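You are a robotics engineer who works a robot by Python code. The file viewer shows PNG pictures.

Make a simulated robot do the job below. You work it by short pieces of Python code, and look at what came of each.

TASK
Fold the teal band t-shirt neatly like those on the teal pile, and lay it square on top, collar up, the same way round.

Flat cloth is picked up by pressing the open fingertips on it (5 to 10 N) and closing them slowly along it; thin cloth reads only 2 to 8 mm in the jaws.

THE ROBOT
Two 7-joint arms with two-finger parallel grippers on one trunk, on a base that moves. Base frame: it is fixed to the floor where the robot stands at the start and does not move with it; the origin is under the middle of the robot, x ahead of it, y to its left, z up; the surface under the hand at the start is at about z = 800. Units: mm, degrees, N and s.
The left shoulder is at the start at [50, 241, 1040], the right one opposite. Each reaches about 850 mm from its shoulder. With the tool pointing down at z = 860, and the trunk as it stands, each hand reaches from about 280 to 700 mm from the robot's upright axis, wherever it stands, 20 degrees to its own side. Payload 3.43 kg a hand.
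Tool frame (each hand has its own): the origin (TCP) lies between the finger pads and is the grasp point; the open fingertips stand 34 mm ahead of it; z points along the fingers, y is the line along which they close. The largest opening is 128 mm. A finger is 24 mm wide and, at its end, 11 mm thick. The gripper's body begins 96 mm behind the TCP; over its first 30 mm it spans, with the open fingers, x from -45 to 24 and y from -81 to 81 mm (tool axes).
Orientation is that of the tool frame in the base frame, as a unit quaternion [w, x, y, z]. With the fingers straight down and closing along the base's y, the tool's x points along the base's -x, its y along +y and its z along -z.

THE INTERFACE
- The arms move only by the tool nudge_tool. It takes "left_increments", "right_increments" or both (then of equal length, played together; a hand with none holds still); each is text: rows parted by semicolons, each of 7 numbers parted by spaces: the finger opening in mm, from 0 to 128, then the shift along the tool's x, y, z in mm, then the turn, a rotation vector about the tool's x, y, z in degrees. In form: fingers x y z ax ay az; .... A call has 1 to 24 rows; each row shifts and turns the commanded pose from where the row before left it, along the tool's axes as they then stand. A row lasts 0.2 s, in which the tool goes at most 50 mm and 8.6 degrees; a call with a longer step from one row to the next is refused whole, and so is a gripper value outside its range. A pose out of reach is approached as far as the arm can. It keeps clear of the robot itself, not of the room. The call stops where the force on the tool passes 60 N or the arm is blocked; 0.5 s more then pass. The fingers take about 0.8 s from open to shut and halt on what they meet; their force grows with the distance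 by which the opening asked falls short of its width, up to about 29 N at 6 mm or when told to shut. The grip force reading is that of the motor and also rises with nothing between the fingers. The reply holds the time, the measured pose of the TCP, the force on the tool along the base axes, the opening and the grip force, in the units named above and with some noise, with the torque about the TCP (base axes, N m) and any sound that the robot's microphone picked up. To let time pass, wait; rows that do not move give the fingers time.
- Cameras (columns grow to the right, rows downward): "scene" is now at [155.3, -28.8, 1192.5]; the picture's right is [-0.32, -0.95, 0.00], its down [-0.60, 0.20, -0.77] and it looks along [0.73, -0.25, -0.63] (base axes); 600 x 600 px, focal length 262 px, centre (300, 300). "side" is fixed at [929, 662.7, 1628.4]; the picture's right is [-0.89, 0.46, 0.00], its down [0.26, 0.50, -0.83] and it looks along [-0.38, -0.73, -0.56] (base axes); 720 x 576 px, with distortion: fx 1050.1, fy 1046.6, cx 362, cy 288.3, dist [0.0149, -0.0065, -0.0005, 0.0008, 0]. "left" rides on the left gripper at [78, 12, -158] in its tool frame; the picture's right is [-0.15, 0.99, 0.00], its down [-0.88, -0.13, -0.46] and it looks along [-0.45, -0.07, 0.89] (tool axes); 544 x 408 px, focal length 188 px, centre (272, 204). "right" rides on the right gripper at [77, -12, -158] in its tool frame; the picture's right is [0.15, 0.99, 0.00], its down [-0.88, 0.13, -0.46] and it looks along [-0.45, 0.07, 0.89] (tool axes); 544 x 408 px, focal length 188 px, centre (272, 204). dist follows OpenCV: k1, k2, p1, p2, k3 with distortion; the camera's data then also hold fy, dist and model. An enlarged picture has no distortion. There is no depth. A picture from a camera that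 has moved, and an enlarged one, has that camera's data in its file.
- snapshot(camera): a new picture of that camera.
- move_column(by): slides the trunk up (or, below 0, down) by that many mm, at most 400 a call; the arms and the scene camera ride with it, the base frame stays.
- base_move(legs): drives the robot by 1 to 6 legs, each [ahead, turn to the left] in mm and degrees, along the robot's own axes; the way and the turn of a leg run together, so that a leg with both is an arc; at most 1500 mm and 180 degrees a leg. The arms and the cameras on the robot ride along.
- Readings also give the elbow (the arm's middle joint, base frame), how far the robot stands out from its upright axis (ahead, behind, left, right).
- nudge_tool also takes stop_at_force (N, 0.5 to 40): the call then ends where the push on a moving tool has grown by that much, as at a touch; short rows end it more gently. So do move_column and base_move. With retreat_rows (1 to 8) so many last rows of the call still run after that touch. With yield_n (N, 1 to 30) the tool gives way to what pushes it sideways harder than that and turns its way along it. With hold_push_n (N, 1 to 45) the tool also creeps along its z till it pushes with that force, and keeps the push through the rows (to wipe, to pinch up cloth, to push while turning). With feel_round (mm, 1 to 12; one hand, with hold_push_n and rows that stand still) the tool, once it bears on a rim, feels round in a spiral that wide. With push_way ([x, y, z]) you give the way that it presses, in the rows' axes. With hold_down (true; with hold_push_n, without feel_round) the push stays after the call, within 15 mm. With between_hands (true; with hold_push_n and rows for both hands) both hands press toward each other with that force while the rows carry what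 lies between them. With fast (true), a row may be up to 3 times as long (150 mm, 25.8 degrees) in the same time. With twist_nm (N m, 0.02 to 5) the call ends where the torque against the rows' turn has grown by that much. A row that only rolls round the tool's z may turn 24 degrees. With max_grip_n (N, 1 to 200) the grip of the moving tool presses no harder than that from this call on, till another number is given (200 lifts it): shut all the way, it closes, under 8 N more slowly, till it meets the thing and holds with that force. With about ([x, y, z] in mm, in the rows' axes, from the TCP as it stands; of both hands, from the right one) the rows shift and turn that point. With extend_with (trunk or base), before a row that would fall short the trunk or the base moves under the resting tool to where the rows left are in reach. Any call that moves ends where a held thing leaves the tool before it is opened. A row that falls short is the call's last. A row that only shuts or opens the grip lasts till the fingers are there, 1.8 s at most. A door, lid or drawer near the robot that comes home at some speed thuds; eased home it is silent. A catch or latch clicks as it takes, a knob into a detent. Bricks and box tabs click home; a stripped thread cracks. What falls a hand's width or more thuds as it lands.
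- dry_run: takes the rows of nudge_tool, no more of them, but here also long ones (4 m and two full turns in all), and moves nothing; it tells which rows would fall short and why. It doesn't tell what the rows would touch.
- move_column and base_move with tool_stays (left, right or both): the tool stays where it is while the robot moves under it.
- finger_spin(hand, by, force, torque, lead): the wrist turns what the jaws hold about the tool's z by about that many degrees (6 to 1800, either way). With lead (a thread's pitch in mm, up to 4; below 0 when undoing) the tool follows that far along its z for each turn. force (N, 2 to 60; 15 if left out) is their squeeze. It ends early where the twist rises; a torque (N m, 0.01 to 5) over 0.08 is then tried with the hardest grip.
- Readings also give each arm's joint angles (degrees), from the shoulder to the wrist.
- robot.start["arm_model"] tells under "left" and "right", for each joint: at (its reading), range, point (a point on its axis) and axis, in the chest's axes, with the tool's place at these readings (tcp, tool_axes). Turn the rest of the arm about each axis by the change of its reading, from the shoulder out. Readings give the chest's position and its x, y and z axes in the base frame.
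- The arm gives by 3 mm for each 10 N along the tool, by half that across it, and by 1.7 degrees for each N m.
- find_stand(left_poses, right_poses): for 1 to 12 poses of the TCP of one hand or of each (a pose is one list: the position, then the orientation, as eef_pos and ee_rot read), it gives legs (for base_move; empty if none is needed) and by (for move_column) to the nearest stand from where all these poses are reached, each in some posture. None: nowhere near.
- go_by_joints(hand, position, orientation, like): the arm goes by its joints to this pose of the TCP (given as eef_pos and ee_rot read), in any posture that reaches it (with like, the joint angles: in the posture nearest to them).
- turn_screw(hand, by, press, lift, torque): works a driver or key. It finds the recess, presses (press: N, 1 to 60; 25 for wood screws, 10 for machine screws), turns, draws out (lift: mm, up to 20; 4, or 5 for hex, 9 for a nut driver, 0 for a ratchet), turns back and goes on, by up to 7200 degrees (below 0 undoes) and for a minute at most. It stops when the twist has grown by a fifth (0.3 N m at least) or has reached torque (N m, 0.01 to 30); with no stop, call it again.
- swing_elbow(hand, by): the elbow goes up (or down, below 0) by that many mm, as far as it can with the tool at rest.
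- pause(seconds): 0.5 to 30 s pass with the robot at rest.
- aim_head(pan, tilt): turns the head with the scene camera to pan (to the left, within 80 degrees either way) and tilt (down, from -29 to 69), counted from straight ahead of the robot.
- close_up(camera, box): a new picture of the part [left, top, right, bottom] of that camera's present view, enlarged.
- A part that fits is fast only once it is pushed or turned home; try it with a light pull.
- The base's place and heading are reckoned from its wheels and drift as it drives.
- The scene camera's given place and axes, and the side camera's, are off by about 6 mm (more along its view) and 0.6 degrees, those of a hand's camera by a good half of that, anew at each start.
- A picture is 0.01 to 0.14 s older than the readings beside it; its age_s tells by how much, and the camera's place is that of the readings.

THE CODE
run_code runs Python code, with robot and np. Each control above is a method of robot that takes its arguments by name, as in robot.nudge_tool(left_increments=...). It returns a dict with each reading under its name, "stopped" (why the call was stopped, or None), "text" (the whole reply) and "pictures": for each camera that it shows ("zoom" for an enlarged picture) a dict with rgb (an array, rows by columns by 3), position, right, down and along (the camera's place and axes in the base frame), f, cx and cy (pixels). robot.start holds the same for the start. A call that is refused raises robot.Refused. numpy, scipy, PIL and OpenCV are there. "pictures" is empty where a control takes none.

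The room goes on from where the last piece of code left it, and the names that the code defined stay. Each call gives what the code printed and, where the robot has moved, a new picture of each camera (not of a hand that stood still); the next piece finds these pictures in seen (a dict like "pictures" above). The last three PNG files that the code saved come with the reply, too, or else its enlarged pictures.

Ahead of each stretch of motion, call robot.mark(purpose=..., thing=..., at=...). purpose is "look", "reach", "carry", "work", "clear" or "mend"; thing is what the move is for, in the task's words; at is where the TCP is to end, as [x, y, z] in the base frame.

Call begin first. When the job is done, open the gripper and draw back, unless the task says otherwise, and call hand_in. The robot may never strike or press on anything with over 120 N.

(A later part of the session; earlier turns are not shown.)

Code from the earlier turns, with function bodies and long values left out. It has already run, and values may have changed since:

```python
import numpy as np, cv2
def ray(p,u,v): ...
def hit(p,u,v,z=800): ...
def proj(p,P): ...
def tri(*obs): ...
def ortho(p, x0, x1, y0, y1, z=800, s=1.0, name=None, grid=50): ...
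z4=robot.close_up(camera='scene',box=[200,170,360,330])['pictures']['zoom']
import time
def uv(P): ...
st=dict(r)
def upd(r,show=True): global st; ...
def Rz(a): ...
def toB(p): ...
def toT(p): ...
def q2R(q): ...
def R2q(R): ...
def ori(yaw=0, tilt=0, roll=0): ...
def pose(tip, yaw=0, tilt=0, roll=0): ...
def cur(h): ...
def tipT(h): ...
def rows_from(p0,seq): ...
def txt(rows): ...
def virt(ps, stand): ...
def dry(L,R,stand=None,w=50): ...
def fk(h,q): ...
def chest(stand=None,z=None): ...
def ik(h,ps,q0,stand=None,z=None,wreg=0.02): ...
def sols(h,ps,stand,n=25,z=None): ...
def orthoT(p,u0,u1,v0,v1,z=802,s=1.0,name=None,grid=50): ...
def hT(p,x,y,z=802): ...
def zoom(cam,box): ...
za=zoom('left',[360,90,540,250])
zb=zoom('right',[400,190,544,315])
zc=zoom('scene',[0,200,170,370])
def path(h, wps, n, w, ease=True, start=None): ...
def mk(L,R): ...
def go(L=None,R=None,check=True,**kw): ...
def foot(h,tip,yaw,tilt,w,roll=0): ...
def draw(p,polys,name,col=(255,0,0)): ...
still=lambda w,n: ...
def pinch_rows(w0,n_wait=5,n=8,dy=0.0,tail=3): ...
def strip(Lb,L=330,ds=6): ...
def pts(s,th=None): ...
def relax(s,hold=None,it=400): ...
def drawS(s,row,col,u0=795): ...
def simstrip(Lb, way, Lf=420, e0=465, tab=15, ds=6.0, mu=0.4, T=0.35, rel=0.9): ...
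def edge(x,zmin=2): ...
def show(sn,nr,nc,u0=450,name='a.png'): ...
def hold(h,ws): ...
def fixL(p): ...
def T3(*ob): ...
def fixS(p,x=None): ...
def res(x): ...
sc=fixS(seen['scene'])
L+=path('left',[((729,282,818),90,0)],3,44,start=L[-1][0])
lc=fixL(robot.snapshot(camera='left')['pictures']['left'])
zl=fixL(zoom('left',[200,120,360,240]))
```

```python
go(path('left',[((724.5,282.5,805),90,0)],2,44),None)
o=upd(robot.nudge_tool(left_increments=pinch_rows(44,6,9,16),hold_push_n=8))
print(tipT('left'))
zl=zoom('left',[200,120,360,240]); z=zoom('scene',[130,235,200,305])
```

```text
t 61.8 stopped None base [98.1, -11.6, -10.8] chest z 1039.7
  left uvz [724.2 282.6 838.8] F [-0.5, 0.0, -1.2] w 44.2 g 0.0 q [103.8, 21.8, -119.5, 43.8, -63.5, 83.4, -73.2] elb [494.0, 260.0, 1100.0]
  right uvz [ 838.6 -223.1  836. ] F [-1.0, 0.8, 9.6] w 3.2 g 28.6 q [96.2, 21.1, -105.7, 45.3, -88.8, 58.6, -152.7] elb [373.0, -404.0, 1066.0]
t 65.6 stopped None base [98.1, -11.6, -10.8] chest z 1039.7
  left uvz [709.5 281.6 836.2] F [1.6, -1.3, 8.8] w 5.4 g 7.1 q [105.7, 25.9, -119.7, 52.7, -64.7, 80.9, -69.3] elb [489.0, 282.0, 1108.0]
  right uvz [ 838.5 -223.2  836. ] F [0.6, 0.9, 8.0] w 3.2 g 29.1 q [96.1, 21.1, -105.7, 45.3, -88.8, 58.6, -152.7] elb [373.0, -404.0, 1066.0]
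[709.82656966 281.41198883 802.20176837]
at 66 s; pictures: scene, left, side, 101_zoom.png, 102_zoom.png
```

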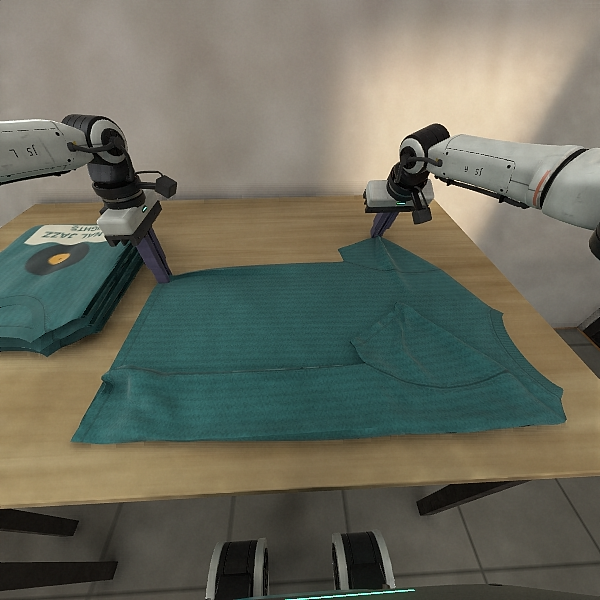

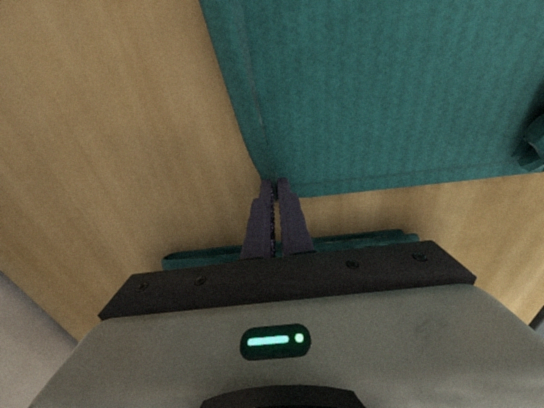

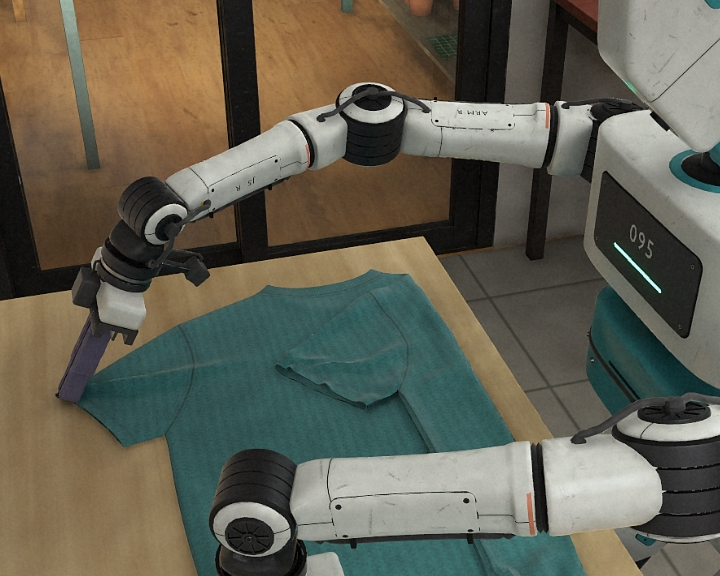

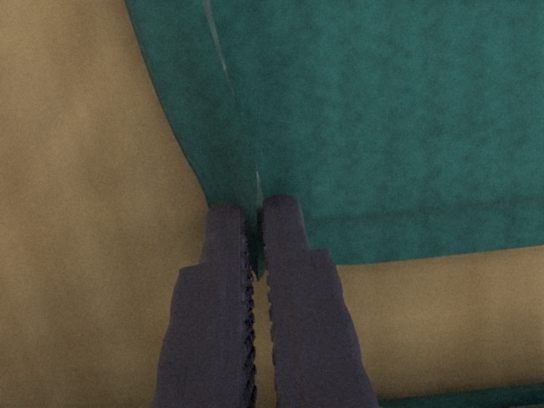

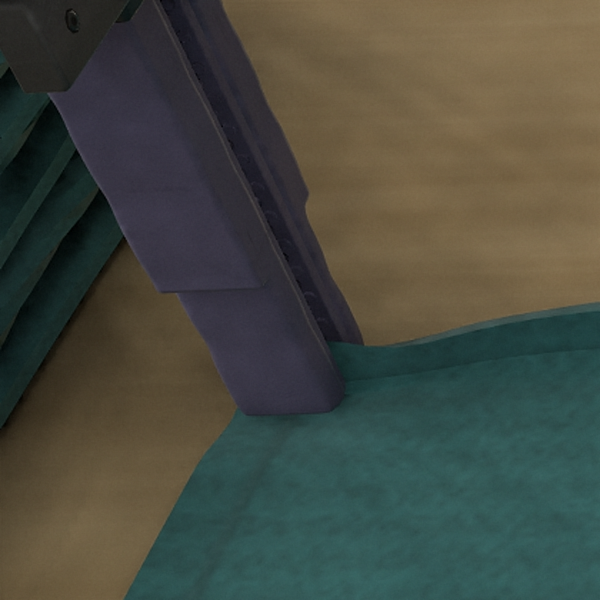

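```python
Ls=[16,20,24]
def wayQ(ue,ze,roll):
    tip=[(597,2,0),(600,14,0),(622,38,10),(655,44,25),((655+ue)/2+5,34,38),(ue,ze,roll)]
    return [(588,0,0)]+[(u+9*np.sin(np.radians(r)),z+9*np.cos(np.radians(r))-3,-90-r) for u,z,r in tip]
ends=[(680,14,45),(690,14,45),(700,14,45),(690,24,45)]
sn=simstrip([l for e in ends for l in Ls],[wayQ(*e) for e in ends for l in Ls],e0=579,tab=9,T=0.25)
print('edge in u:',[1304-edge(x) if edge(x) else None for x in sn[0]]); show(sn,4,3,u0=560)
```

```text
edge in u: [662, 661, 661, 656, 656, 655, 651, 650, 650, 656, 655, 655]
0 held edge 642 free edge 642 tip [694.   0.] tail [993.   0.]
1 held edge 643 free edge 641 tip [688.  -0.] tail [993.   0.]
2 held edge 643 free edge 645 tip [693.   0.] tail [993.   0.]
3 held edge 648 free edge 648 tip [706.   0.] tail [993.   0.]
4 held edge 648 free edge 647 tip [701.   0.] tail [993.   0.]
5 held edge 649 free edge 649 tip [701.   0.] tail [993.   0.]
6 held edge 653 free edge 654 tip [718.   0.] tail [993.   0.]
7 held edge 654 free edge 654 tip [715.   0.] tail [993.   0.]
8 held edge 654 free edge 654 tip [712.   0.] tail [993.   0.]
9 held edge 648 free edge 647 tip [703.   0.] tail [993.   0.]
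10 held edge 649 free edge 646 tip [699.   0.] tail [993.   0.]
11 held edge 649 free edge 647 tip [696.   0.] tail [993.   0.]
at 66 s; pictures: a.png
```

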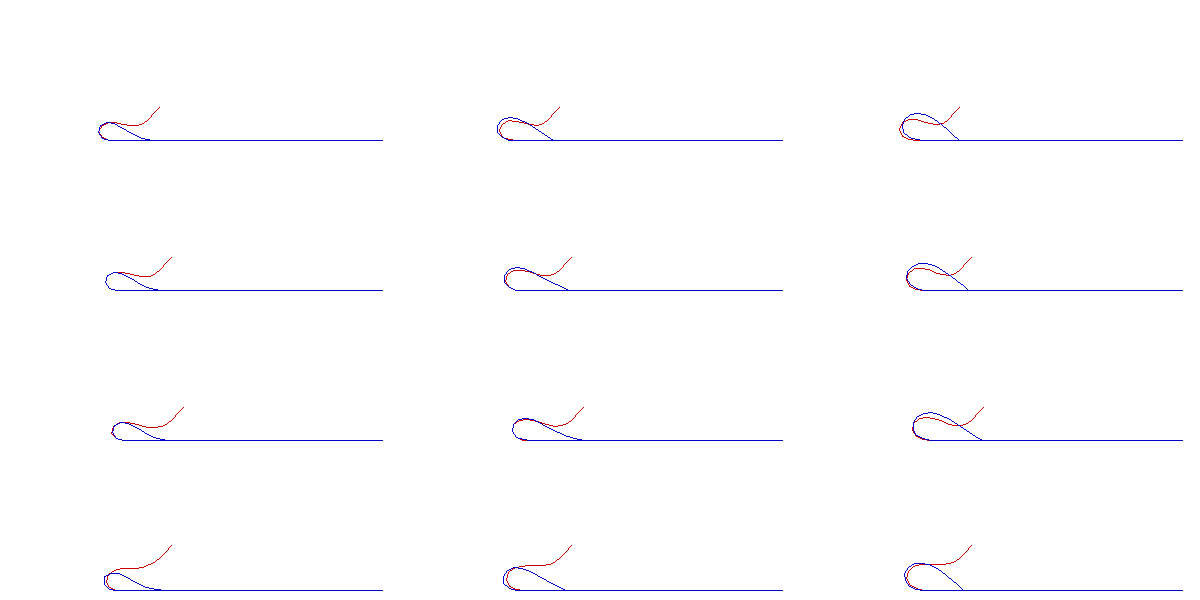

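```python
robot.mark(purpose='work',thing='far side of the teal band t-shirt (fold in)',at=pose((510,-224,835),tilt=25)[0].round().tolist())
dz=5
L=[((706,282,816+dz),90,0,-2),((684,282,840+dz),90,0,-12),((652,282,847+dz),90,0,-26),((629,282,838+dz),90,0,-38),((612,282,820+dz),90,0,-45)]
R=[((839,-223,836+dz),0,28),((804,-224,884+dz),0,27),((739,-225,934+dz),0,26),((658,-227,952+dz),0,25),((584,-227,924+dz),0,25),((531,-227,873+dz),0,25),((509,-227,836+dz),0,25)]
o=go(path('left',L,22,0),path('right',R,22,0))
print(tipT('left'),tipT('right'))
sc=fixS(robot.snapshot(camera='scene')['pictures']['scene'])
orthoT(sc,300,800,-480,380,z=808,s=1.3,name='o1.png');
```

```text
t 70.9 stopped None base [98.1, -11.6, -10.8] chest z 1039.9
  left uvz [586.8 281.5 843.8] F [2.6, 0.1, -2.3] w 4.8 g 5.4 q [112.9, 67.6, -121.7, 133.3, -135.8, 62.2, -9.8] elb [371.0, 469.0, 1082.0]
  right uvz [ 495.4 -227.2  868.2] F [2.2, 1.6, 1.1] w 3.2 g 29.1 q [119.3, 64.8, -111.2, 138.8, -101.6, 77.8, -105.0] elb [180.0, -549.0, 1107.0]
[610.47408537 281.73354945 819.40567037] [ 509.47146941 -227.40881036  837.26456726]
at 71 s; pictures: scene, right, left, side, o1.png
```

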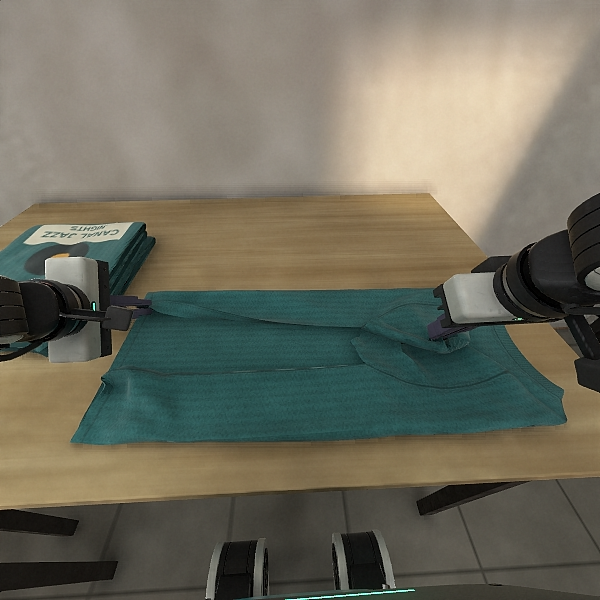

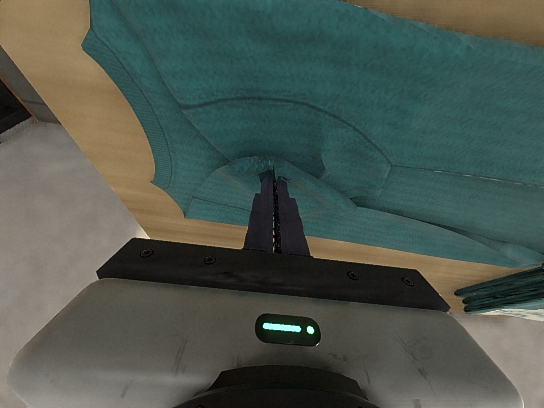

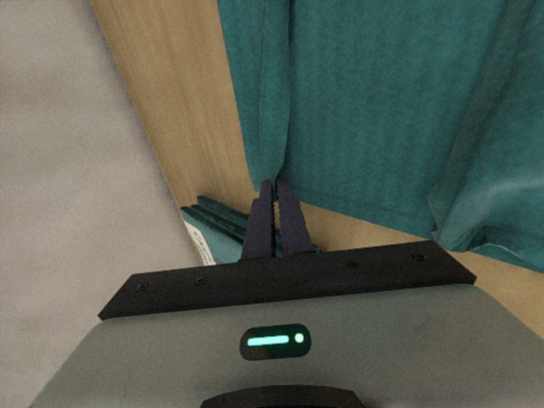

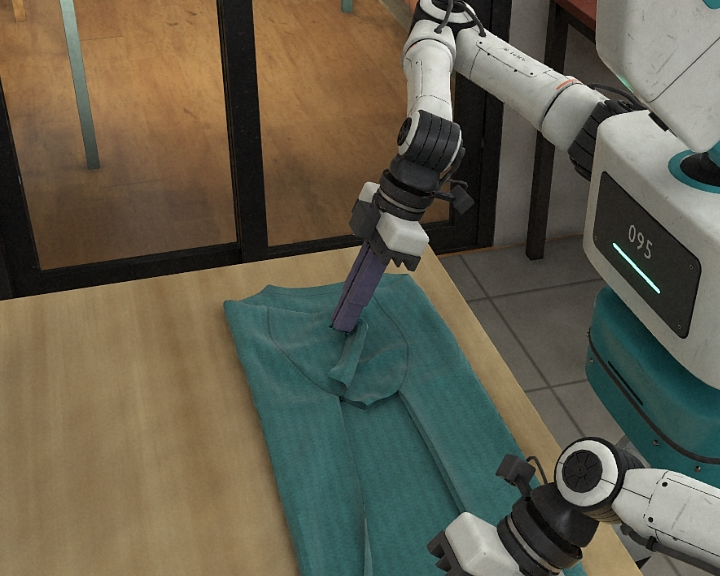

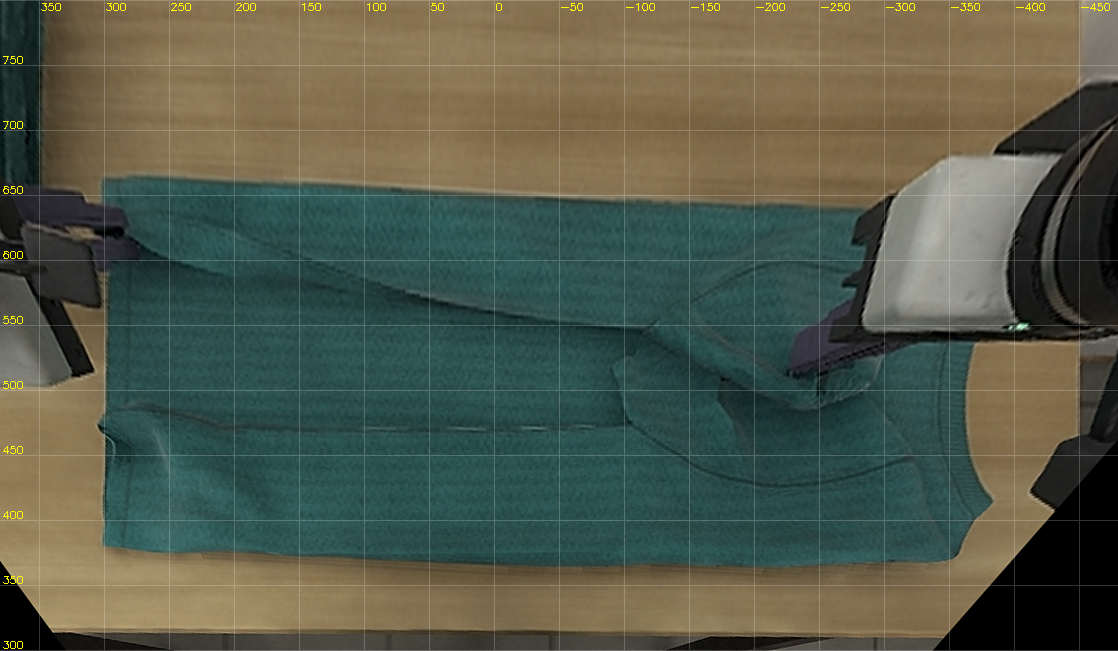

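```python
lc=fixL(seen['left']); rc=seen['right']
print('far edge L',[hT(lc,x,y,809)[:2].tolist() for x,y in ((253,187),(240,130),(230,70),(217,2))])
print('far edge R',[hT(rc,x,y,809)[:2].tolist() for x,y in ((186,218),(240,227),(350,240),(420,254))])
print('near edge R',[hT(rc,x,y,809)[:2].tolist() for x,y in ((400,18),(470,35),(540,47))])
print('neck',hT(rc,82,46),hT(rc,151,181))
a=zoom('side',[270,280,420,420]); b=zoom('scene',[340,270,490,420])
```

```text
far edge L [[666.8, 293.3], [668.7, 220.5], [663.7, 162.6], [661.9, 112.2]]
far edge R [[643.2, -359.0], [649.6, -266.9], [644.8, -67.8], [662.6, 81.1]]
near edge R [[368.5, -166.3], [369.5, -117.4], [368.3, -68.3]]
neck [ 418.1 -392.8  802. ] [ 568.1 -393.5  802. ]
at 76 s; pictures: 108_zoom.png, 109_zoom.png
```

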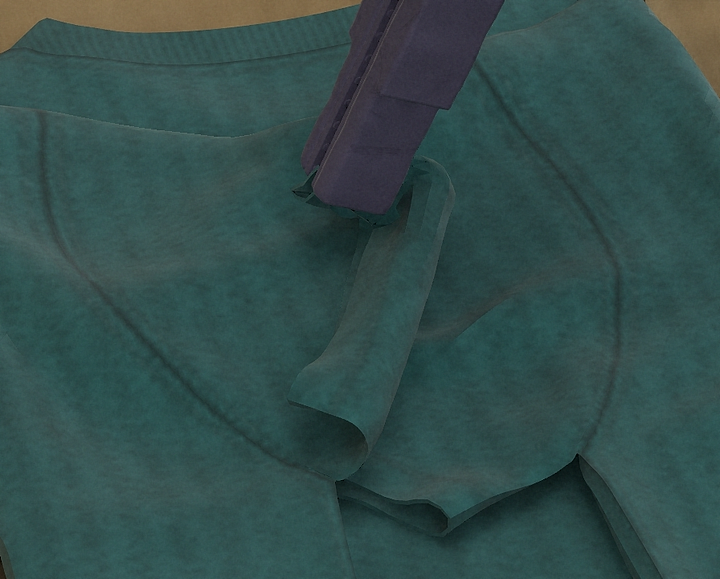

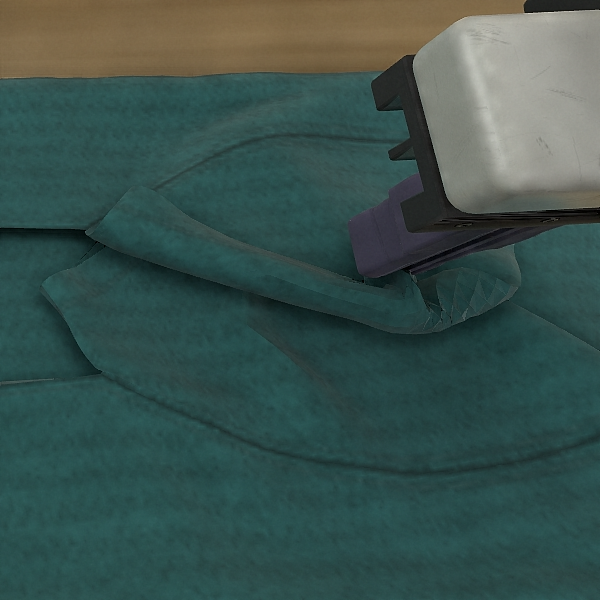

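```python
L=path('left',[((586,282,818),90,0,-41)],4,0)
R=path('right',[((499,-227,836),0,22)],4,0)
o=go(L,R)
robot.mark(purpose='clear',thing='far flap of the teal band t-shirt',at=pose((530,-215,865),tilt=10)[0].round().tolist())
L=path('left',[((586,282,823),90,0,-41)],3,(12,26))
L+=path('left',[((572,282,842),90,0,-36),((565,280,880),84,0,-22)],6,(26,30),start=L[-1][0])
R=hold('right',[25,50,56])+path('right',[((505,-225,856),0,18),((540,-205,860),0,6)],6,56)
o=go(L,R)
sc=fixS(robot.snapshot(camera='scene')['pictures']['scene'])
orthoT(sc,300,800,-480,380,z=808,s=1.3,name='o1.png');
```

```text
t 80.6 stopped None base [98.1, -11.6, -10.8] chest z 1039.9
  left uvz [563.5 282.4 844.1] F [0.8, 2.3, -2.7] w 4.8 g 5.1 q [114.4, 70.1, -121.1, 136.4, -131.3, 64.4, -12.7] elb [359.0, 476.0, 1081.0]
  right uvz [ 486.4 -226.8  867.5] F [1.8, -1.0, 0.7] w 3.2 g 29.3 q [119.5, 64.9, -110.7, 138.8, -98.8, 78.7, -105.7] elb [180.0, -549.0, 1107.0]
t 83.3 stopped None base [98.1, -11.6, -10.8] chest z 1040.2
  left uvz [552.2 281.4 910.6] F [0.4, -0.4, -2.7] w 29.8 g 0.1 q [126.8, 64.0, -114.7, 121.6, -88.8, 75.1, -39.8] elb [368.0, 459.0, 1125.0]
  right uvz [ 536.4 -205.9  893. ] F [-2.3, -0.6, 0.5] w 55.6 g 0.0 q [117.9, 49.7, -107.7, 111.9, -77.0, 84.2, -120.2] elb [248.0, -512.0, 1135.0]
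at 83 s; pictures: scene, right, left, side, o1.png
```

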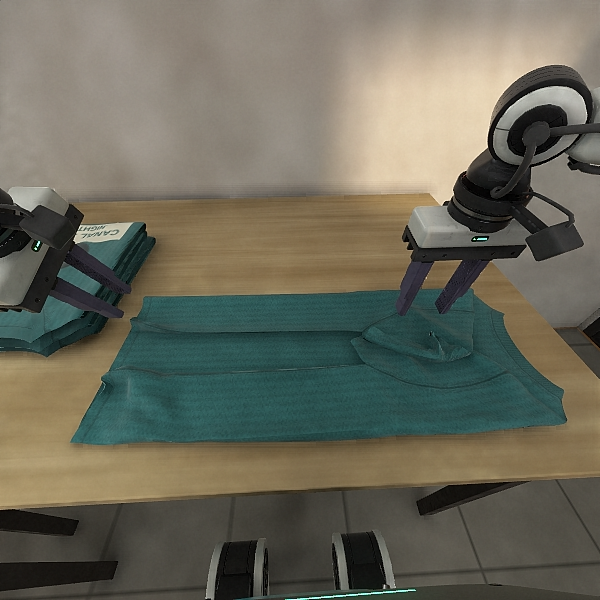

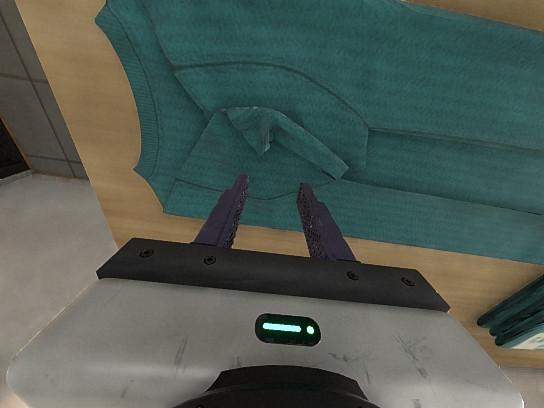

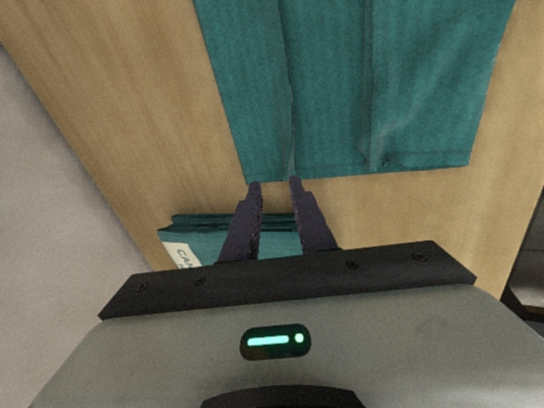

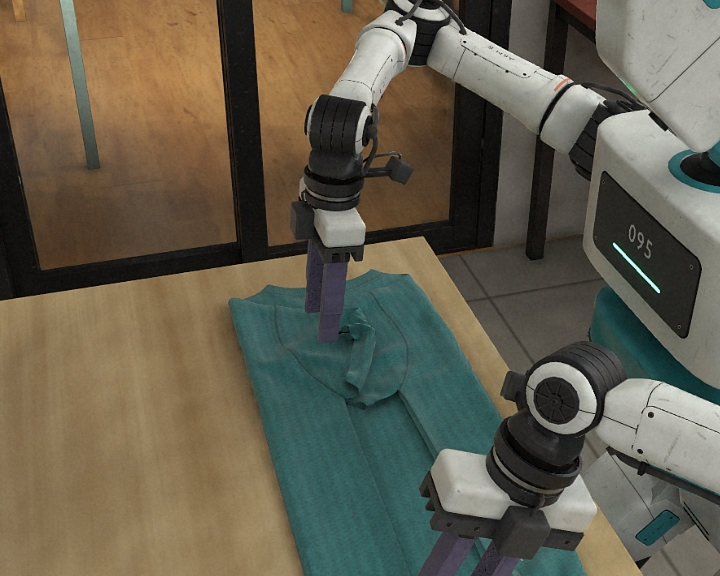

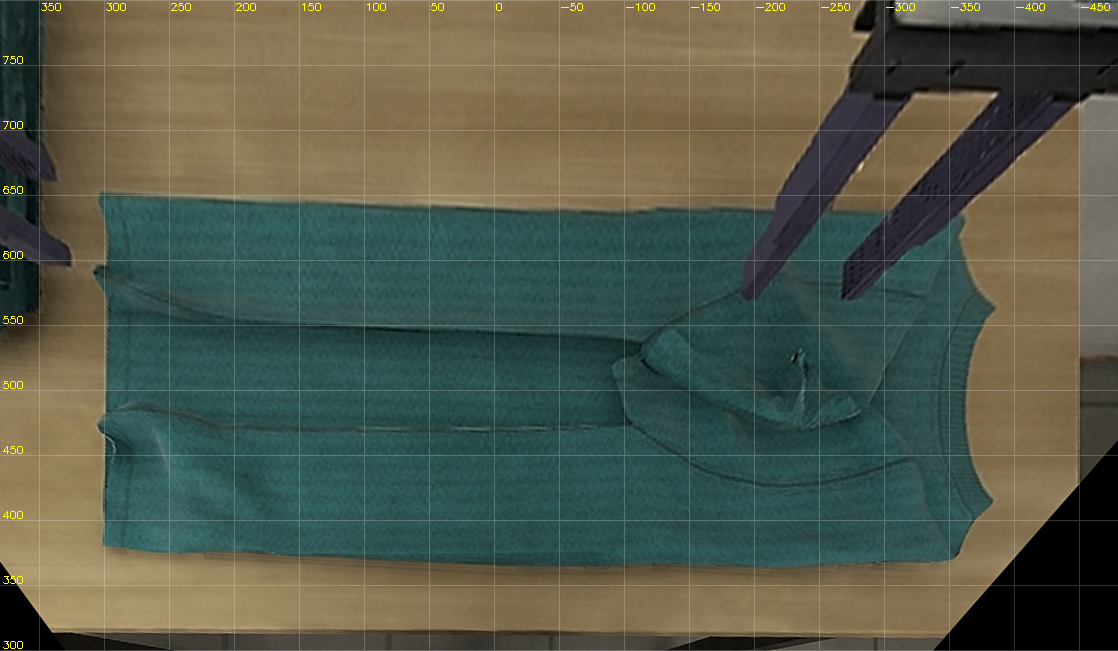

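```python
P5=dict(seen)
print('pile by corrected head camera')
obs=dict(neckR=((fixL(za),220,66),(fixS(zc),106,503),(fixS(z4),226,403)),
 neckL=((fixL(za),417,42),(zb,487,123),(fixS(z4),61,335)),
 shR=((fixL(za),163,130),(zb,257,139),(fixS(zc),293,402),(fixS(z4),352,388)),
 shL=((fixL(za),494,79),(zb,535,170),(fixS(z4),36,279)),
 label=((fixL(za),270,284),(zb,276,289),(fixS(zc),210,208),(fixS(z4),329,236)))
for n,ob in obs.items(): print(n,*T3(*ob))
lc=fixL(seen['left'])
print('farR top',T3((fixS(zc),512,84),(lc,158,230)),'farR bottom',T3((fixS(zc),549,140),(lc,172,217)))
for yl in (0,180):
    L=[pose((600,275,860),(84+yl)/2),pose((618,268,806),yl),pose((618,200,880),yl),pose((615,0,930),yl)]
    R=[pose((420,-200,850)),pose((413,268,806)),pose((413,200,880)),pose((410,0,930))]
    print(yl,dry(L,R))
    q=np.array(st['left_joint angles'])
    for ps in L: q,e,pt=ik('left',ps,q); print('  ',q.round(),round(e,1))
```

```text
pile by corrected head camera
neckR [508.1 400.4 852.5] [8.5 2.9 7.3]
neckL [514.2 556.9 844.9] [1.9 2.4 3.7]
shR [555.  347.3 858.7] [0.2 2.  4.5 2.6]
shL [550.3 620.6 854.2] [2.1 3.  2.1]
label [726.9 486.1 851.1] [3.2 2.3 1.5 2.5]
farR top (array([845.8, 348.8, 863.8]), array([1.7, 1.7])) farR bottom (array([854.7, 345.7, 817.5]), array([4.4, 4.4]))
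0 right hand would fall short: row 2, 3 (row 2: the arm would meet the robot's body; short by 98.0 mm and 0.0 degrees; another posture of the arm reaches the last pose; with extend_with the robot looks for a place from which the rows are in reach)
   [ 115.   45. -109.   89.  -73.   89.  -97.] 0.0
   [ 107.   43. -109.   86.  -77.   84. -140.] 0.0
   [ 113.   33. -105.   82.  -71.   91. -134.] 0.0
   [ 114.    1. -100.   58.  -65.   95. -124.] 0.0
180 right hand would fall short: row 2, 3 (row 2: the arm would meet the robot's body; short by 98.0 mm and 0.0 degrees; another posture of the arm reaches the last pose; with extend_with the robot looks for a place from which the rows are in reach)
   [ 119.   44. -116.   89.  -69.   85.   -8.] 0.0
   [ 115.   40. -122.   86.  -69.   77.   38.] 0.0
   [ 120.   31. -117.   82.  -63.   84.   43.] 0.0
   [ 119.   -1. -110.   58.  -55.   90.   53.] 0.0
at 83 s; pictures: scene, side
```

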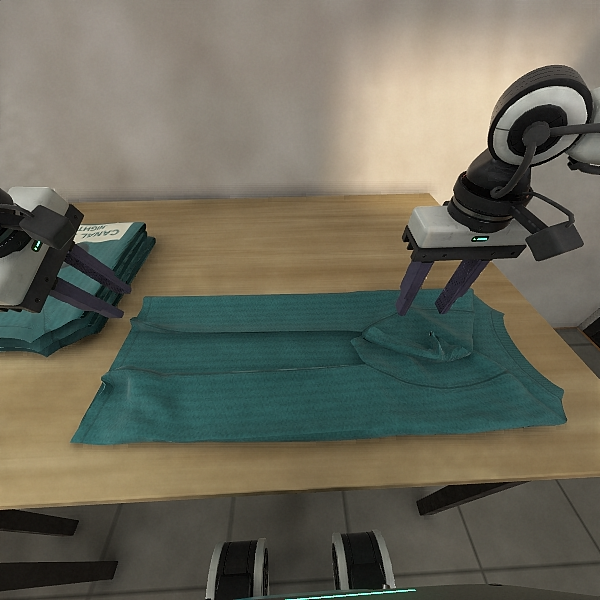

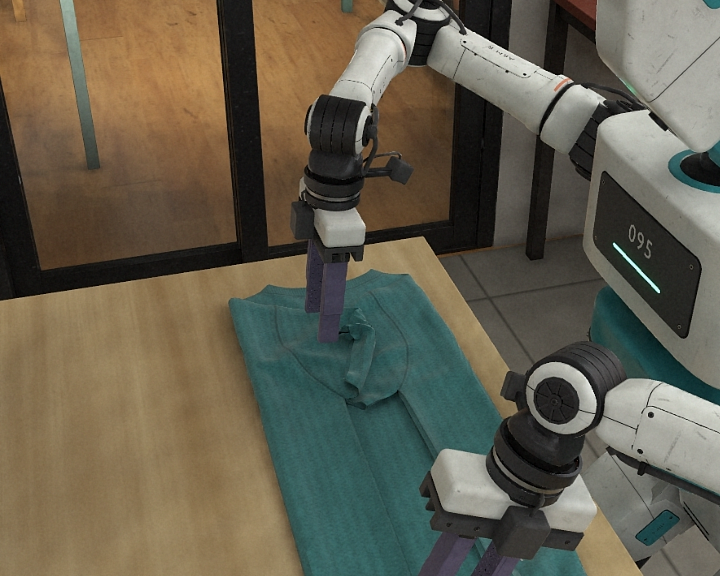

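```python
def short(t):
    import re
    if 'every row' in t: return 'ok'
    return ' | '.join(m[0][0]+' r'+m[1]+' '+m[2][:38]+' '+m[3] for m in re.findall(r'(left|right) hand would fall short: row ([\d, ]+) \(row \d+: ([^;]*); short by ([\d.]+)',t)) or t[:150]
t0=time.time()
for stand in [(95,80,0),(95,80,10),(95,110,-10),(95,110,0),(95,110,10),(95,140,-10),(95,140,0),(95,170,-15),(40,110,0),(40,140,-10),(40,140,0),(0,110,0)]:
    L=[pose((600,300,880),130),pose((618,268,860),180),pose((618,268,806),180),pose((618,200,880),180),pose((615,100,930),180)]
    R=[pose((450,-50,870)),pose((413,268,860)),pose((413,268,806)),pose((413,200,880)),pose((410,100,930))]
    print(stand,short(dry(L,R,stand)))
print(time.time()-t0)
```

```text
(95, 80, 0) r r2, 3, 4 the arm would meet the robot's body 29.0
(95, 80, 10) ok
(95, 110, -10) r r2, 3, 4 the arm would meet the robot's body 54.0
(95, 110, 0) ok
(95, 110, 10) l r5 the arm would meet the robot's body 17.0
(95, 140, -10) r r2, 3 the arm would meet the robot's body 23.0
(95, 140, 0) ok
(95, 170, -15) r r2, 3 the arm would meet the robot's body 21.0
(40, 110, 0) ok
(40, 140, -10) r r2, 3, 4 the arm would meet the robot's body 31.0
(40, 140, 0) l r5 the arm would meet the robot's body 22.0
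(0, 110, 0) l r5 the arm is stretched 70.0
3.123608112335205
at 83 s; pictures: scene, side
```

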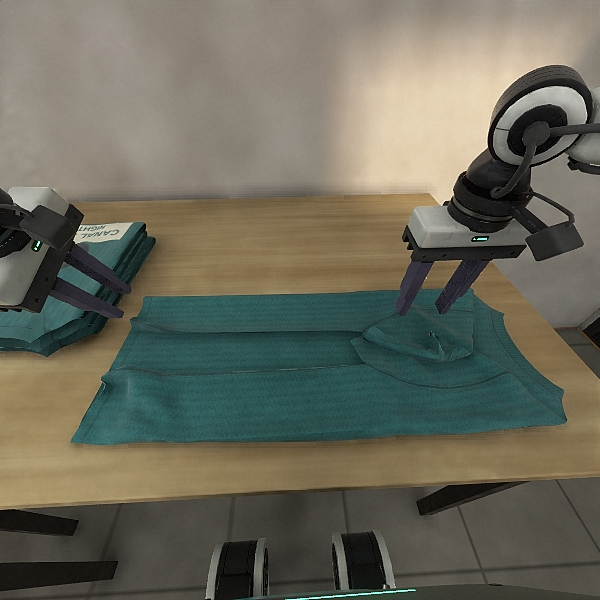

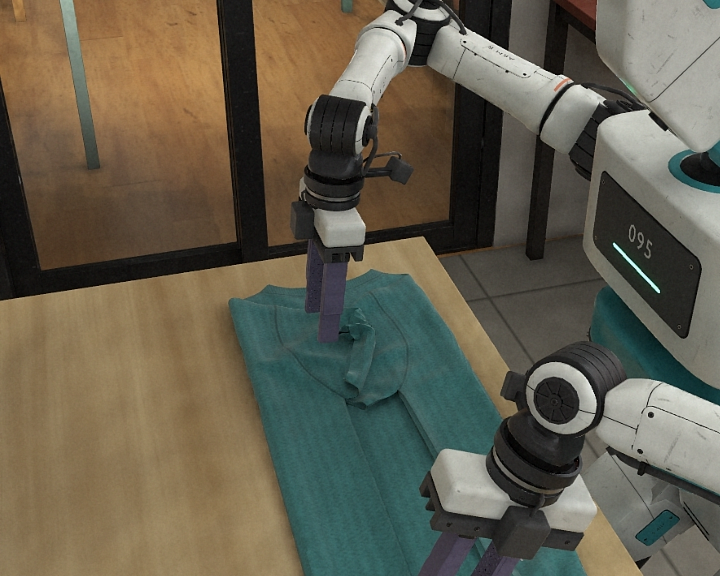

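```python
print('clash test',short(dry([pose((600,100,880),90),pose((520,0,880),90)],[pose((520,-100,880)),pose((520,-20,880))])))
stand=(85,120,0)
for yl in (0,180):
    L=[pose((600,300,880),(84+yl)/2),pose((618,268,860),yl),pose((618,268,806),yl),pose((618,200,880),yl),pose((615,100,930),yl)]
    R=[pose((450,-50,870)),pose((413,268,860)),pose((413,268,806)),pose((413,200,880)),pose((410,100,930))]
    print(yl,'start',short(dry(L,R,stand)))
    for hd in (-45,-55):
        L=[pose((615,100,930),hd+(84+yl)/2),pose((615,100,930),yl),pose((608,-150,930),yl),pose((605,-335,830),yl,0,(14 if yl==180 else -14)),pose((600,-70,815),yl)]
        R=[pose((410,-100,930),hd),pose((410,100,930)),pose((405,-150,930)),pose((400,-335,830)),pose((405,-70,815))]
        print(yl,hd,'end',short(dry(L,R,(85,120,hd))))
    for stand2 in ((110,380,0),(110,380,8),(120,330,10)):
        L=[pose((600,570,1000),(84+yl+90)/2),pose((600,580,1230),yl+90),pose((740,580,1080),yl+90,0,(15 if yl==180 else -15)),pose((860,580,880),yl+90,0,(35 if yl==180 else -35))]
        R=[pose((600,300,1000),45),pose((600,385,1230),90),pose((740,385,1080),90,0,-15),pose((860,385,880),90,0,-35)]
        print(yl,stand2,'final',short(dry(L,R,stand2)))
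    q=np.array(st['left_joint angles'])
    for ps in L: q,e,pt=ik('left',ps,q,stand2); print('  ',q.round(),round(e,1))
```

```text
clash test l r2 the arm would meet the other arm 73.0 | r r2 the arm would meet the other arm 36.0
0 start ok
0 -45 end l r4 the arm is stretched 6.0 | r r2, 3 the arm would meet the robot's body 82.0
0 -55 end r r2, 3, 4, 5 the arm would meet the robot's body 171.0
0 (110, 380, 0) final l r2, 3 joint 3, 6 at its end (1 is at the sho 66.0 | r r2, 3, 4 joint 6, 7 at its end (1 is at the sho 215.0
0 (110, 380, 8) final l r2, 3 joint 3, 6 at its end (1 is at the sho 91.0 | r r2, 3, 4 joint 6, 7 at its end (1 is at the sho 190.0
0 (120, 330, 10) final l r2, 3 joint 3, 6 at its end (1 is at the sho 88.0 | r r2, 3, 4 joint 6, 7 at its end (1 is at the sho 172.0
   [ 123.   24. -102.   69.  -62.  102.  -58.] 0.0
   [ 147.    0. -146.   25.  -23.  114.  -84.] 38.9
   [ 122.   -6. -143.    8.  -32.   99.  -88.] 5.4
   [ 114.    2. -146.   44.  -42.   43.  -74.] 0.0
180 start ok
180 -45 end l r4 the arm is stretched 6.0 | r r2, 3 the arm would meet the robot's body 81.0
180 -55 end r r2, 3, 4, 5 the arm would meet the robot's body 174.0
180 (110, 380, 0) final l r2, 3 joint 3, 6 at its end (1 is at the sho 65.0 | r r2, 3, 4 joint 6, 7 at its end (1 is at the sho 216.0
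180 (110, 380, 8) final l r2, 3 joint 3, 6 at its end (1 is at the sho 91.0 | r r2, 3, 4 joint 6, 7 at its end (1 is at the sho 190.0
180 (120, 330, 10) final l r2, 3 joint 3, 6 at its end (1 is at the sho 88.0 | r r2, 3, 4 joint 6, 7 at its end (1 is at the sho 172.0
   [ 129.   22. -112.   69.  -55.   98.   29.] 0.0
   [ 147.    0. -146.   25.  -23.  114.   96.] 39.0
   [ 122.   -6. -143.    8.  -32.   99.   92.] 5.5
   [ 114.    2. -146.   44.  -42.   43.  106.] 0.0
at 83 s; pictures: scene, side
```

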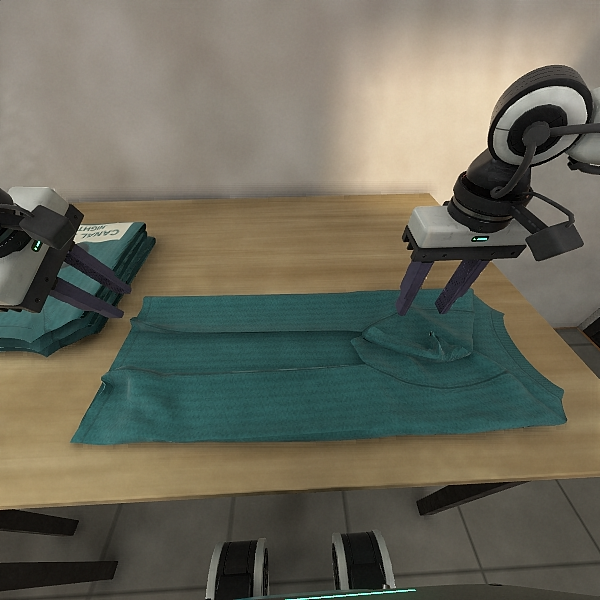

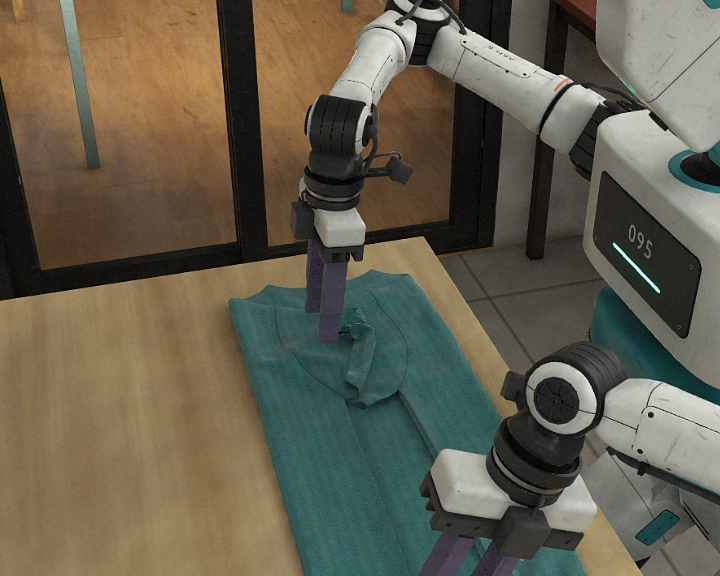

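```python
def dry2(seq,w=50):
    # seq: list of (left pose, right pose, stand)
    kw={}
    for i,h in enumerate(('left','right')):
        kw[h+'_increments']=txt(rows_from(cur(h),[(virt(s[i],s[2]),w) for s in seq]))
    return short(robot.dry_run(**kw)['text'])
for yl in (0,180):
  for S0 in ((85,120),(95,105)):
    for vm,hd in ((0,-35),(-40,-35),(-40,-42),(-80,-42),(-80,-48)):
        sg=1 if yl==180 else -1
        s0=(*S0,0); s1=(*S0,hd)
        seq=[(pose((600,300,880),(84+yl)/2),pose((450,-50,870)),s0),(pose((618,268,806),yl),pose((413,268,806)),s0),
             (pose((615,120,920),yl),pose((410,120,920)),s0),(pose((611,vm,940),yl),pose((406,vm,940)),s0),
             (pose((611,vm,940),yl),pose((406,vm,940)),(*S0,hd/2)),(pose((611,vm,940),yl),pose((406,vm,940)),s1),
             (pose((605,-335,830),yl,0,sg*18),pose((400,-335,830)),s1),(pose((600,-70,815),yl),pose((405,-70,815)),s1)]
        print(yl,S0,vm,hd,dry2(seq))
```

```text
0 (85, 120) 0 -35 l r4, 5, 7, 8 the arm would meet the robot's body 46.0
0 (85, 120) -40 -35 l r4, 5, 7, 8 the arm would meet the robot's body 86.0
0 (85, 120) -40 -42 l r4, 5 the arm would meet the robot's body 86.0
0 (85, 120) -80 -42 l r4, 5 the arm would meet the robot's body 124.0
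0 (85, 120) -80 -48 l r4, 5 the arm would meet the robot's body 124.0 | r r7 joint 7 at its end (1 is at the should 15.0
0 (95, 105) 0 -35 l r4, 7 the arm would meet the robot's body 23.0
0 (95, 105) -40 -35 l r4, 5, 7 the arm would meet the robot's body 62.0
0 (95, 105) -40 -42 l r4, 5 the arm would meet the robot's body 62.0
0 (95, 105) -80 -42 l r4, 5 the arm would meet the robot's body 102.0
0 (95, 105) -80 -48 l r4, 5 the arm would meet the robot's body 102.0
180 (85, 120) 0 -35 l r4, 5, 7, 8 the arm would meet the robot's body 51.0
180 (85, 120) -40 -35 l r4, 5, 7, 8 the arm would meet the robot's body 89.0
180 (85, 120) -40 -42 l r4, 5 the arm would meet the robot's body 89.0
180 (85, 120) -80 -42 l r4, 5 the arm would meet the robot's body 129.0
180 (85, 120) -80 -48 l r4, 5 the arm would meet the robot's body 129.0 | r r7 joint 7 at its end (1 is at the should 15.0
180 (95, 105) 0 -35 l r4, 7 the arm would meet the robot's body 28.0
180 (95, 105) -40 -35 l r4, 5, 7 the arm would meet the robot's body 67.0
180 (95, 105) -40 -42 l r4, 5 the arm would meet the robot's body 67.0
180 (95, 105) -80 -42 l r4, 5 the arm would meet the robot's body 107.0
180 (95, 105) -80 -48 l r4, 5 the arm would meet the robot's body 107.0
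at 83 s; pictures: scene, side
```

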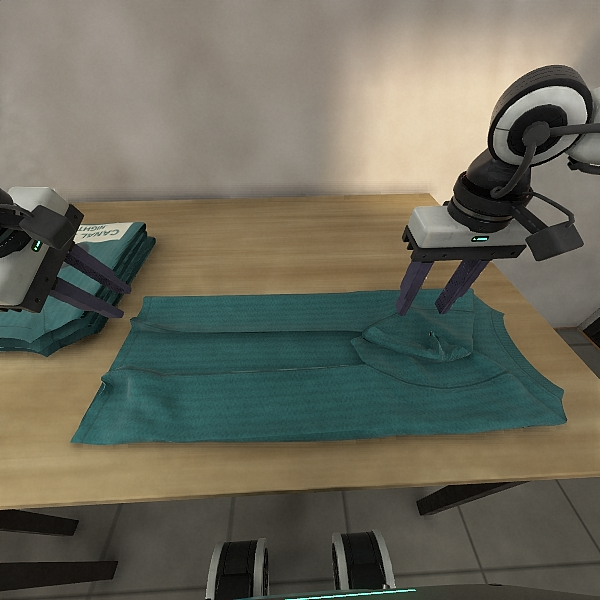

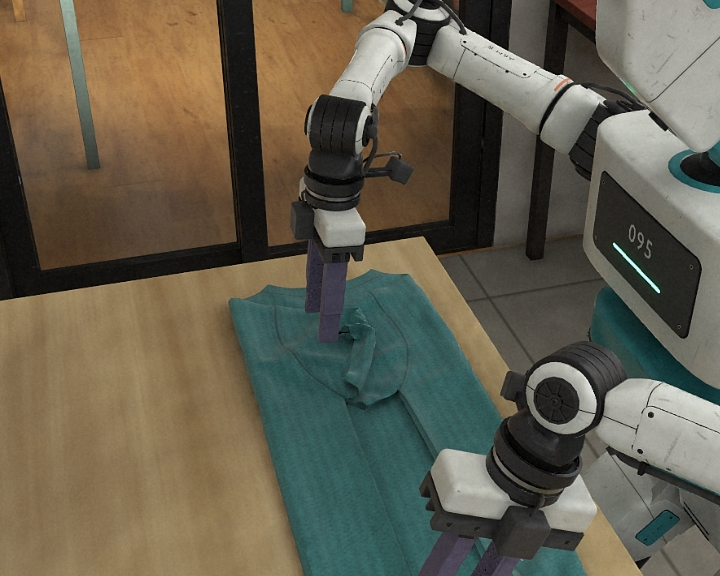

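```python
for yl in (0,180):
  for S0 in ((95,105),(90,115)):
    for vm,hd,rr,re_ in ((50,-42,20,18),(50,-45,25,15),(50,-48,30,12)):
        sg=1 if yl==180 else -1
        s0=(*S0,0); s1=(*S0,hd)
        mid=(pose((612,vm,935),yl),pose((407,vm,935),0,0,rr))
        seq=[(pose((600,300,880),(84+yl)/2),pose((450,-50,870)),s0),(pose((618,268,806),yl),pose((413,268,806)),s0),
             (pose((615,160,900),yl),pose((410,160,900),0,0,rr/2),s0),(*mid,s0),(*mid,(*S0,hd/2)),(*mid,s1),
             (pose((608,-180,920),yl),pose((403,-180,920),0,0,rr/2),s1),
             (pose((605,-335,830),yl,0,sg*re_),pose((400,-335,830)),s1),(pose((600,-70,815),yl),pose((405,-70,815)),s1)]
        print(yl,S0,vm,hd,dry2(seq))
```

```text
0 (95, 105) 50 -42 ok
0 (95, 105) 50 -45 ok
0 (95, 105) 50 -48 ok
0 (90, 115) 50 -42 ok
0 (90, 115) 50 -45 ok
0 (90, 115) 50 -48 ok
180 (95, 105) 50 -42 ok
180 (95, 105) 50 -45 ok
180 (95, 105) 50 -48 ok
180 (90, 115) 50 -42 ok
180 (90, 115) 50 -45 ok
180 (90, 115) 50 -48 ok
at 83 s; pictures: scene, side
```

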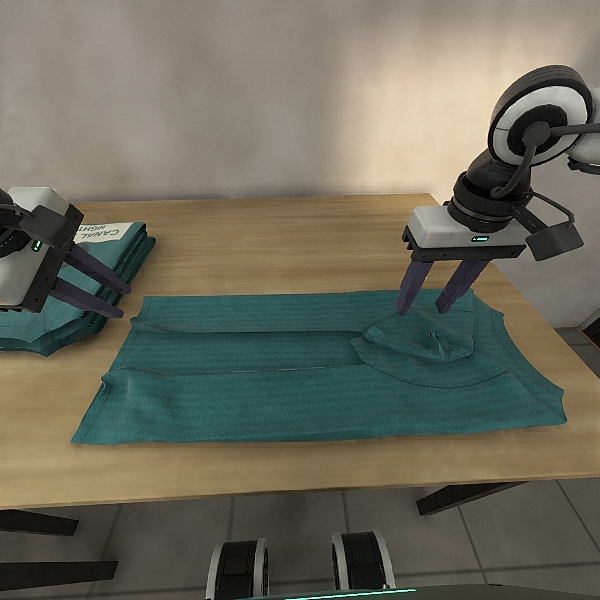

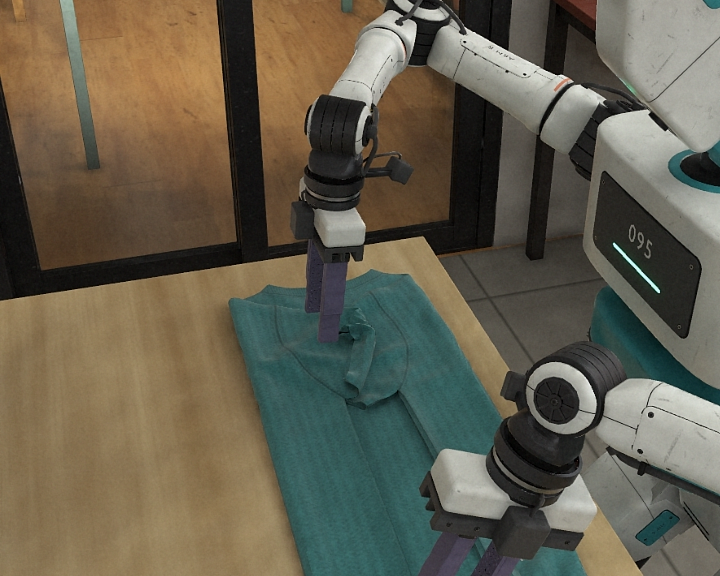

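```python
S0=(92,112);vm=50;hd=-46;rr=25;re_=15;yl=180
s0=(*S0,0); s1=(*S0,hd)
mid=(pose((612,vm,935),yl),pose((407,vm,935),-180,0,-rr))
seq=[(pose((600,300,880),130),pose((450,-50,870),-90),s0),(pose((618,268,806),yl),pose((413,268,806),-179),s0),
     (pose((615,160,900),yl),pose((410,160,900),-180,0,-rr/2),s0),(*mid,s0),(*mid,(*S0,hd/2)),(*mid,s1),
     (pose((608,-180,920),yl),pose((403,-180,920),-180,0,-rr/2),s1),
     (pose((605,-335,830),yl,0,re_),pose((400,-335,830),-180),s1),(pose((600,-70,815),yl),pose((405,-70,815),-180),s1)]
print(dry2(seq))
def rel(fw,lf,z,yaw,roll,stand):
    p=Rz(stand[2]).apply([fw,lf,0])+np.array([stand[0],stand[1],z]); return pose(p,yaw+stand[2],0,roll)
for s2 in ((110,380,0),(110,380,8),(115,330,10),(115,330,20),(115,280,20)):
    sq=seq+[(pose((560,-100,1000),200,0,10),pose((380,-160,1000),-160,0,10),s1),(rel(480,98,1040,270,20,s1),rel(480,-98,1040,-90,20,s1),s1),
      (pose((560,582,1040),270,0,20),pose((560,386,1040),-90,0,20),s2),(pose((740,582,900),270,0,25),pose((740,386,900),-90,0,25),s2),(pose((850,582,780),270,0,35),pose((850,386,780),-90,0,35),s2)]
    print(s2,dry2(sq))
```

```text
ok
(110, 380, 0) ok
(110, 380, 8) ok
(115, 330, 10) ok
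(115, 330, 20) l r14 the arm is stretched 12.0
(115, 280, 20) l r14 the arm is stretched 18.0
at 83 s; pictures: scene, side
```

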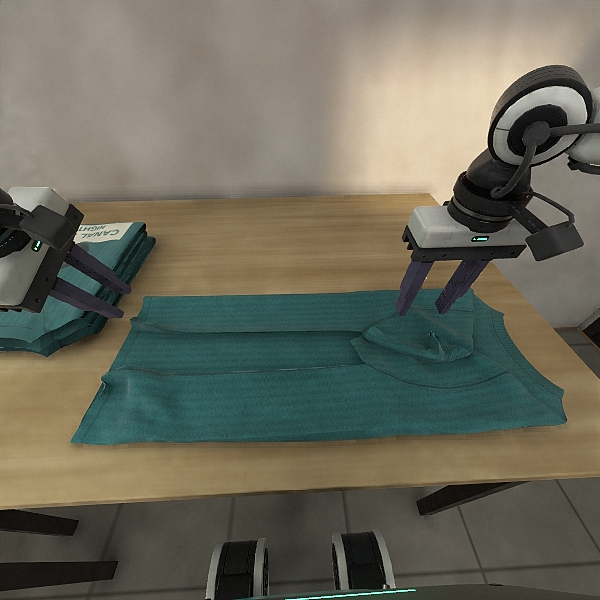

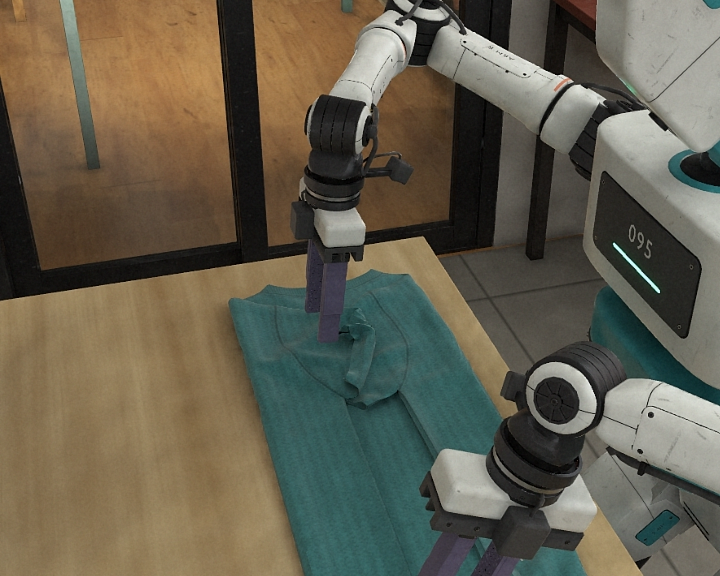

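```python
robot.mark(purpose='work',thing='far sleeve of the teal band t-shirt (smooth the cuff)',at=pose((415,-200,816),tilt=-12)[0].round().tolist())
R=path('right',[((562,-198,845),0,-2),((564,-198,819),0,-5)],5,54)
R+=path('right',[((535,-198,817),0,-6),((470,-199,816.5),0,-9),((415,-200,816.5),0,-13)],13,54,start=R[-1][0],ease=False)
R+=path('right',[((412,-198,860),-4,-10)],3,54,start=R[-1][0])
L=path('left',[((624,205,885),180,0,0)],21,(30,52))
o=go(L,R)
sc=fixS(robot.snapshot(camera='scene')['pictures']['scene'])
orthoT(sc,300,800,-480,380,z=808,s=1.3,name='o1.png');
```

```text
t 88.2 stopped None base [98.1, -11.6, -10.8] chest z 1040.0
  left uvz [623.9 204.4 919.7] F [-0.7, -0.2, -0.9] w 52.0 g 0.1 q [119.0, 30.6, -114.8, 79.7, -63.9, 86.3, 42.5] elb [460.0, 311.0, 1166.0]
  right uvz [ 417.9 -198.2  894. ] F [0.9, 0.9, 1.0] w 52.6 g 0.0 q [120.5, 53.9, -107.1, 123.8, -61.7, 90.3, -109.1] elb [226.0, -524.0, 1135.0]
at 88 s; pictures: scene, right, left, side, o1.png
```

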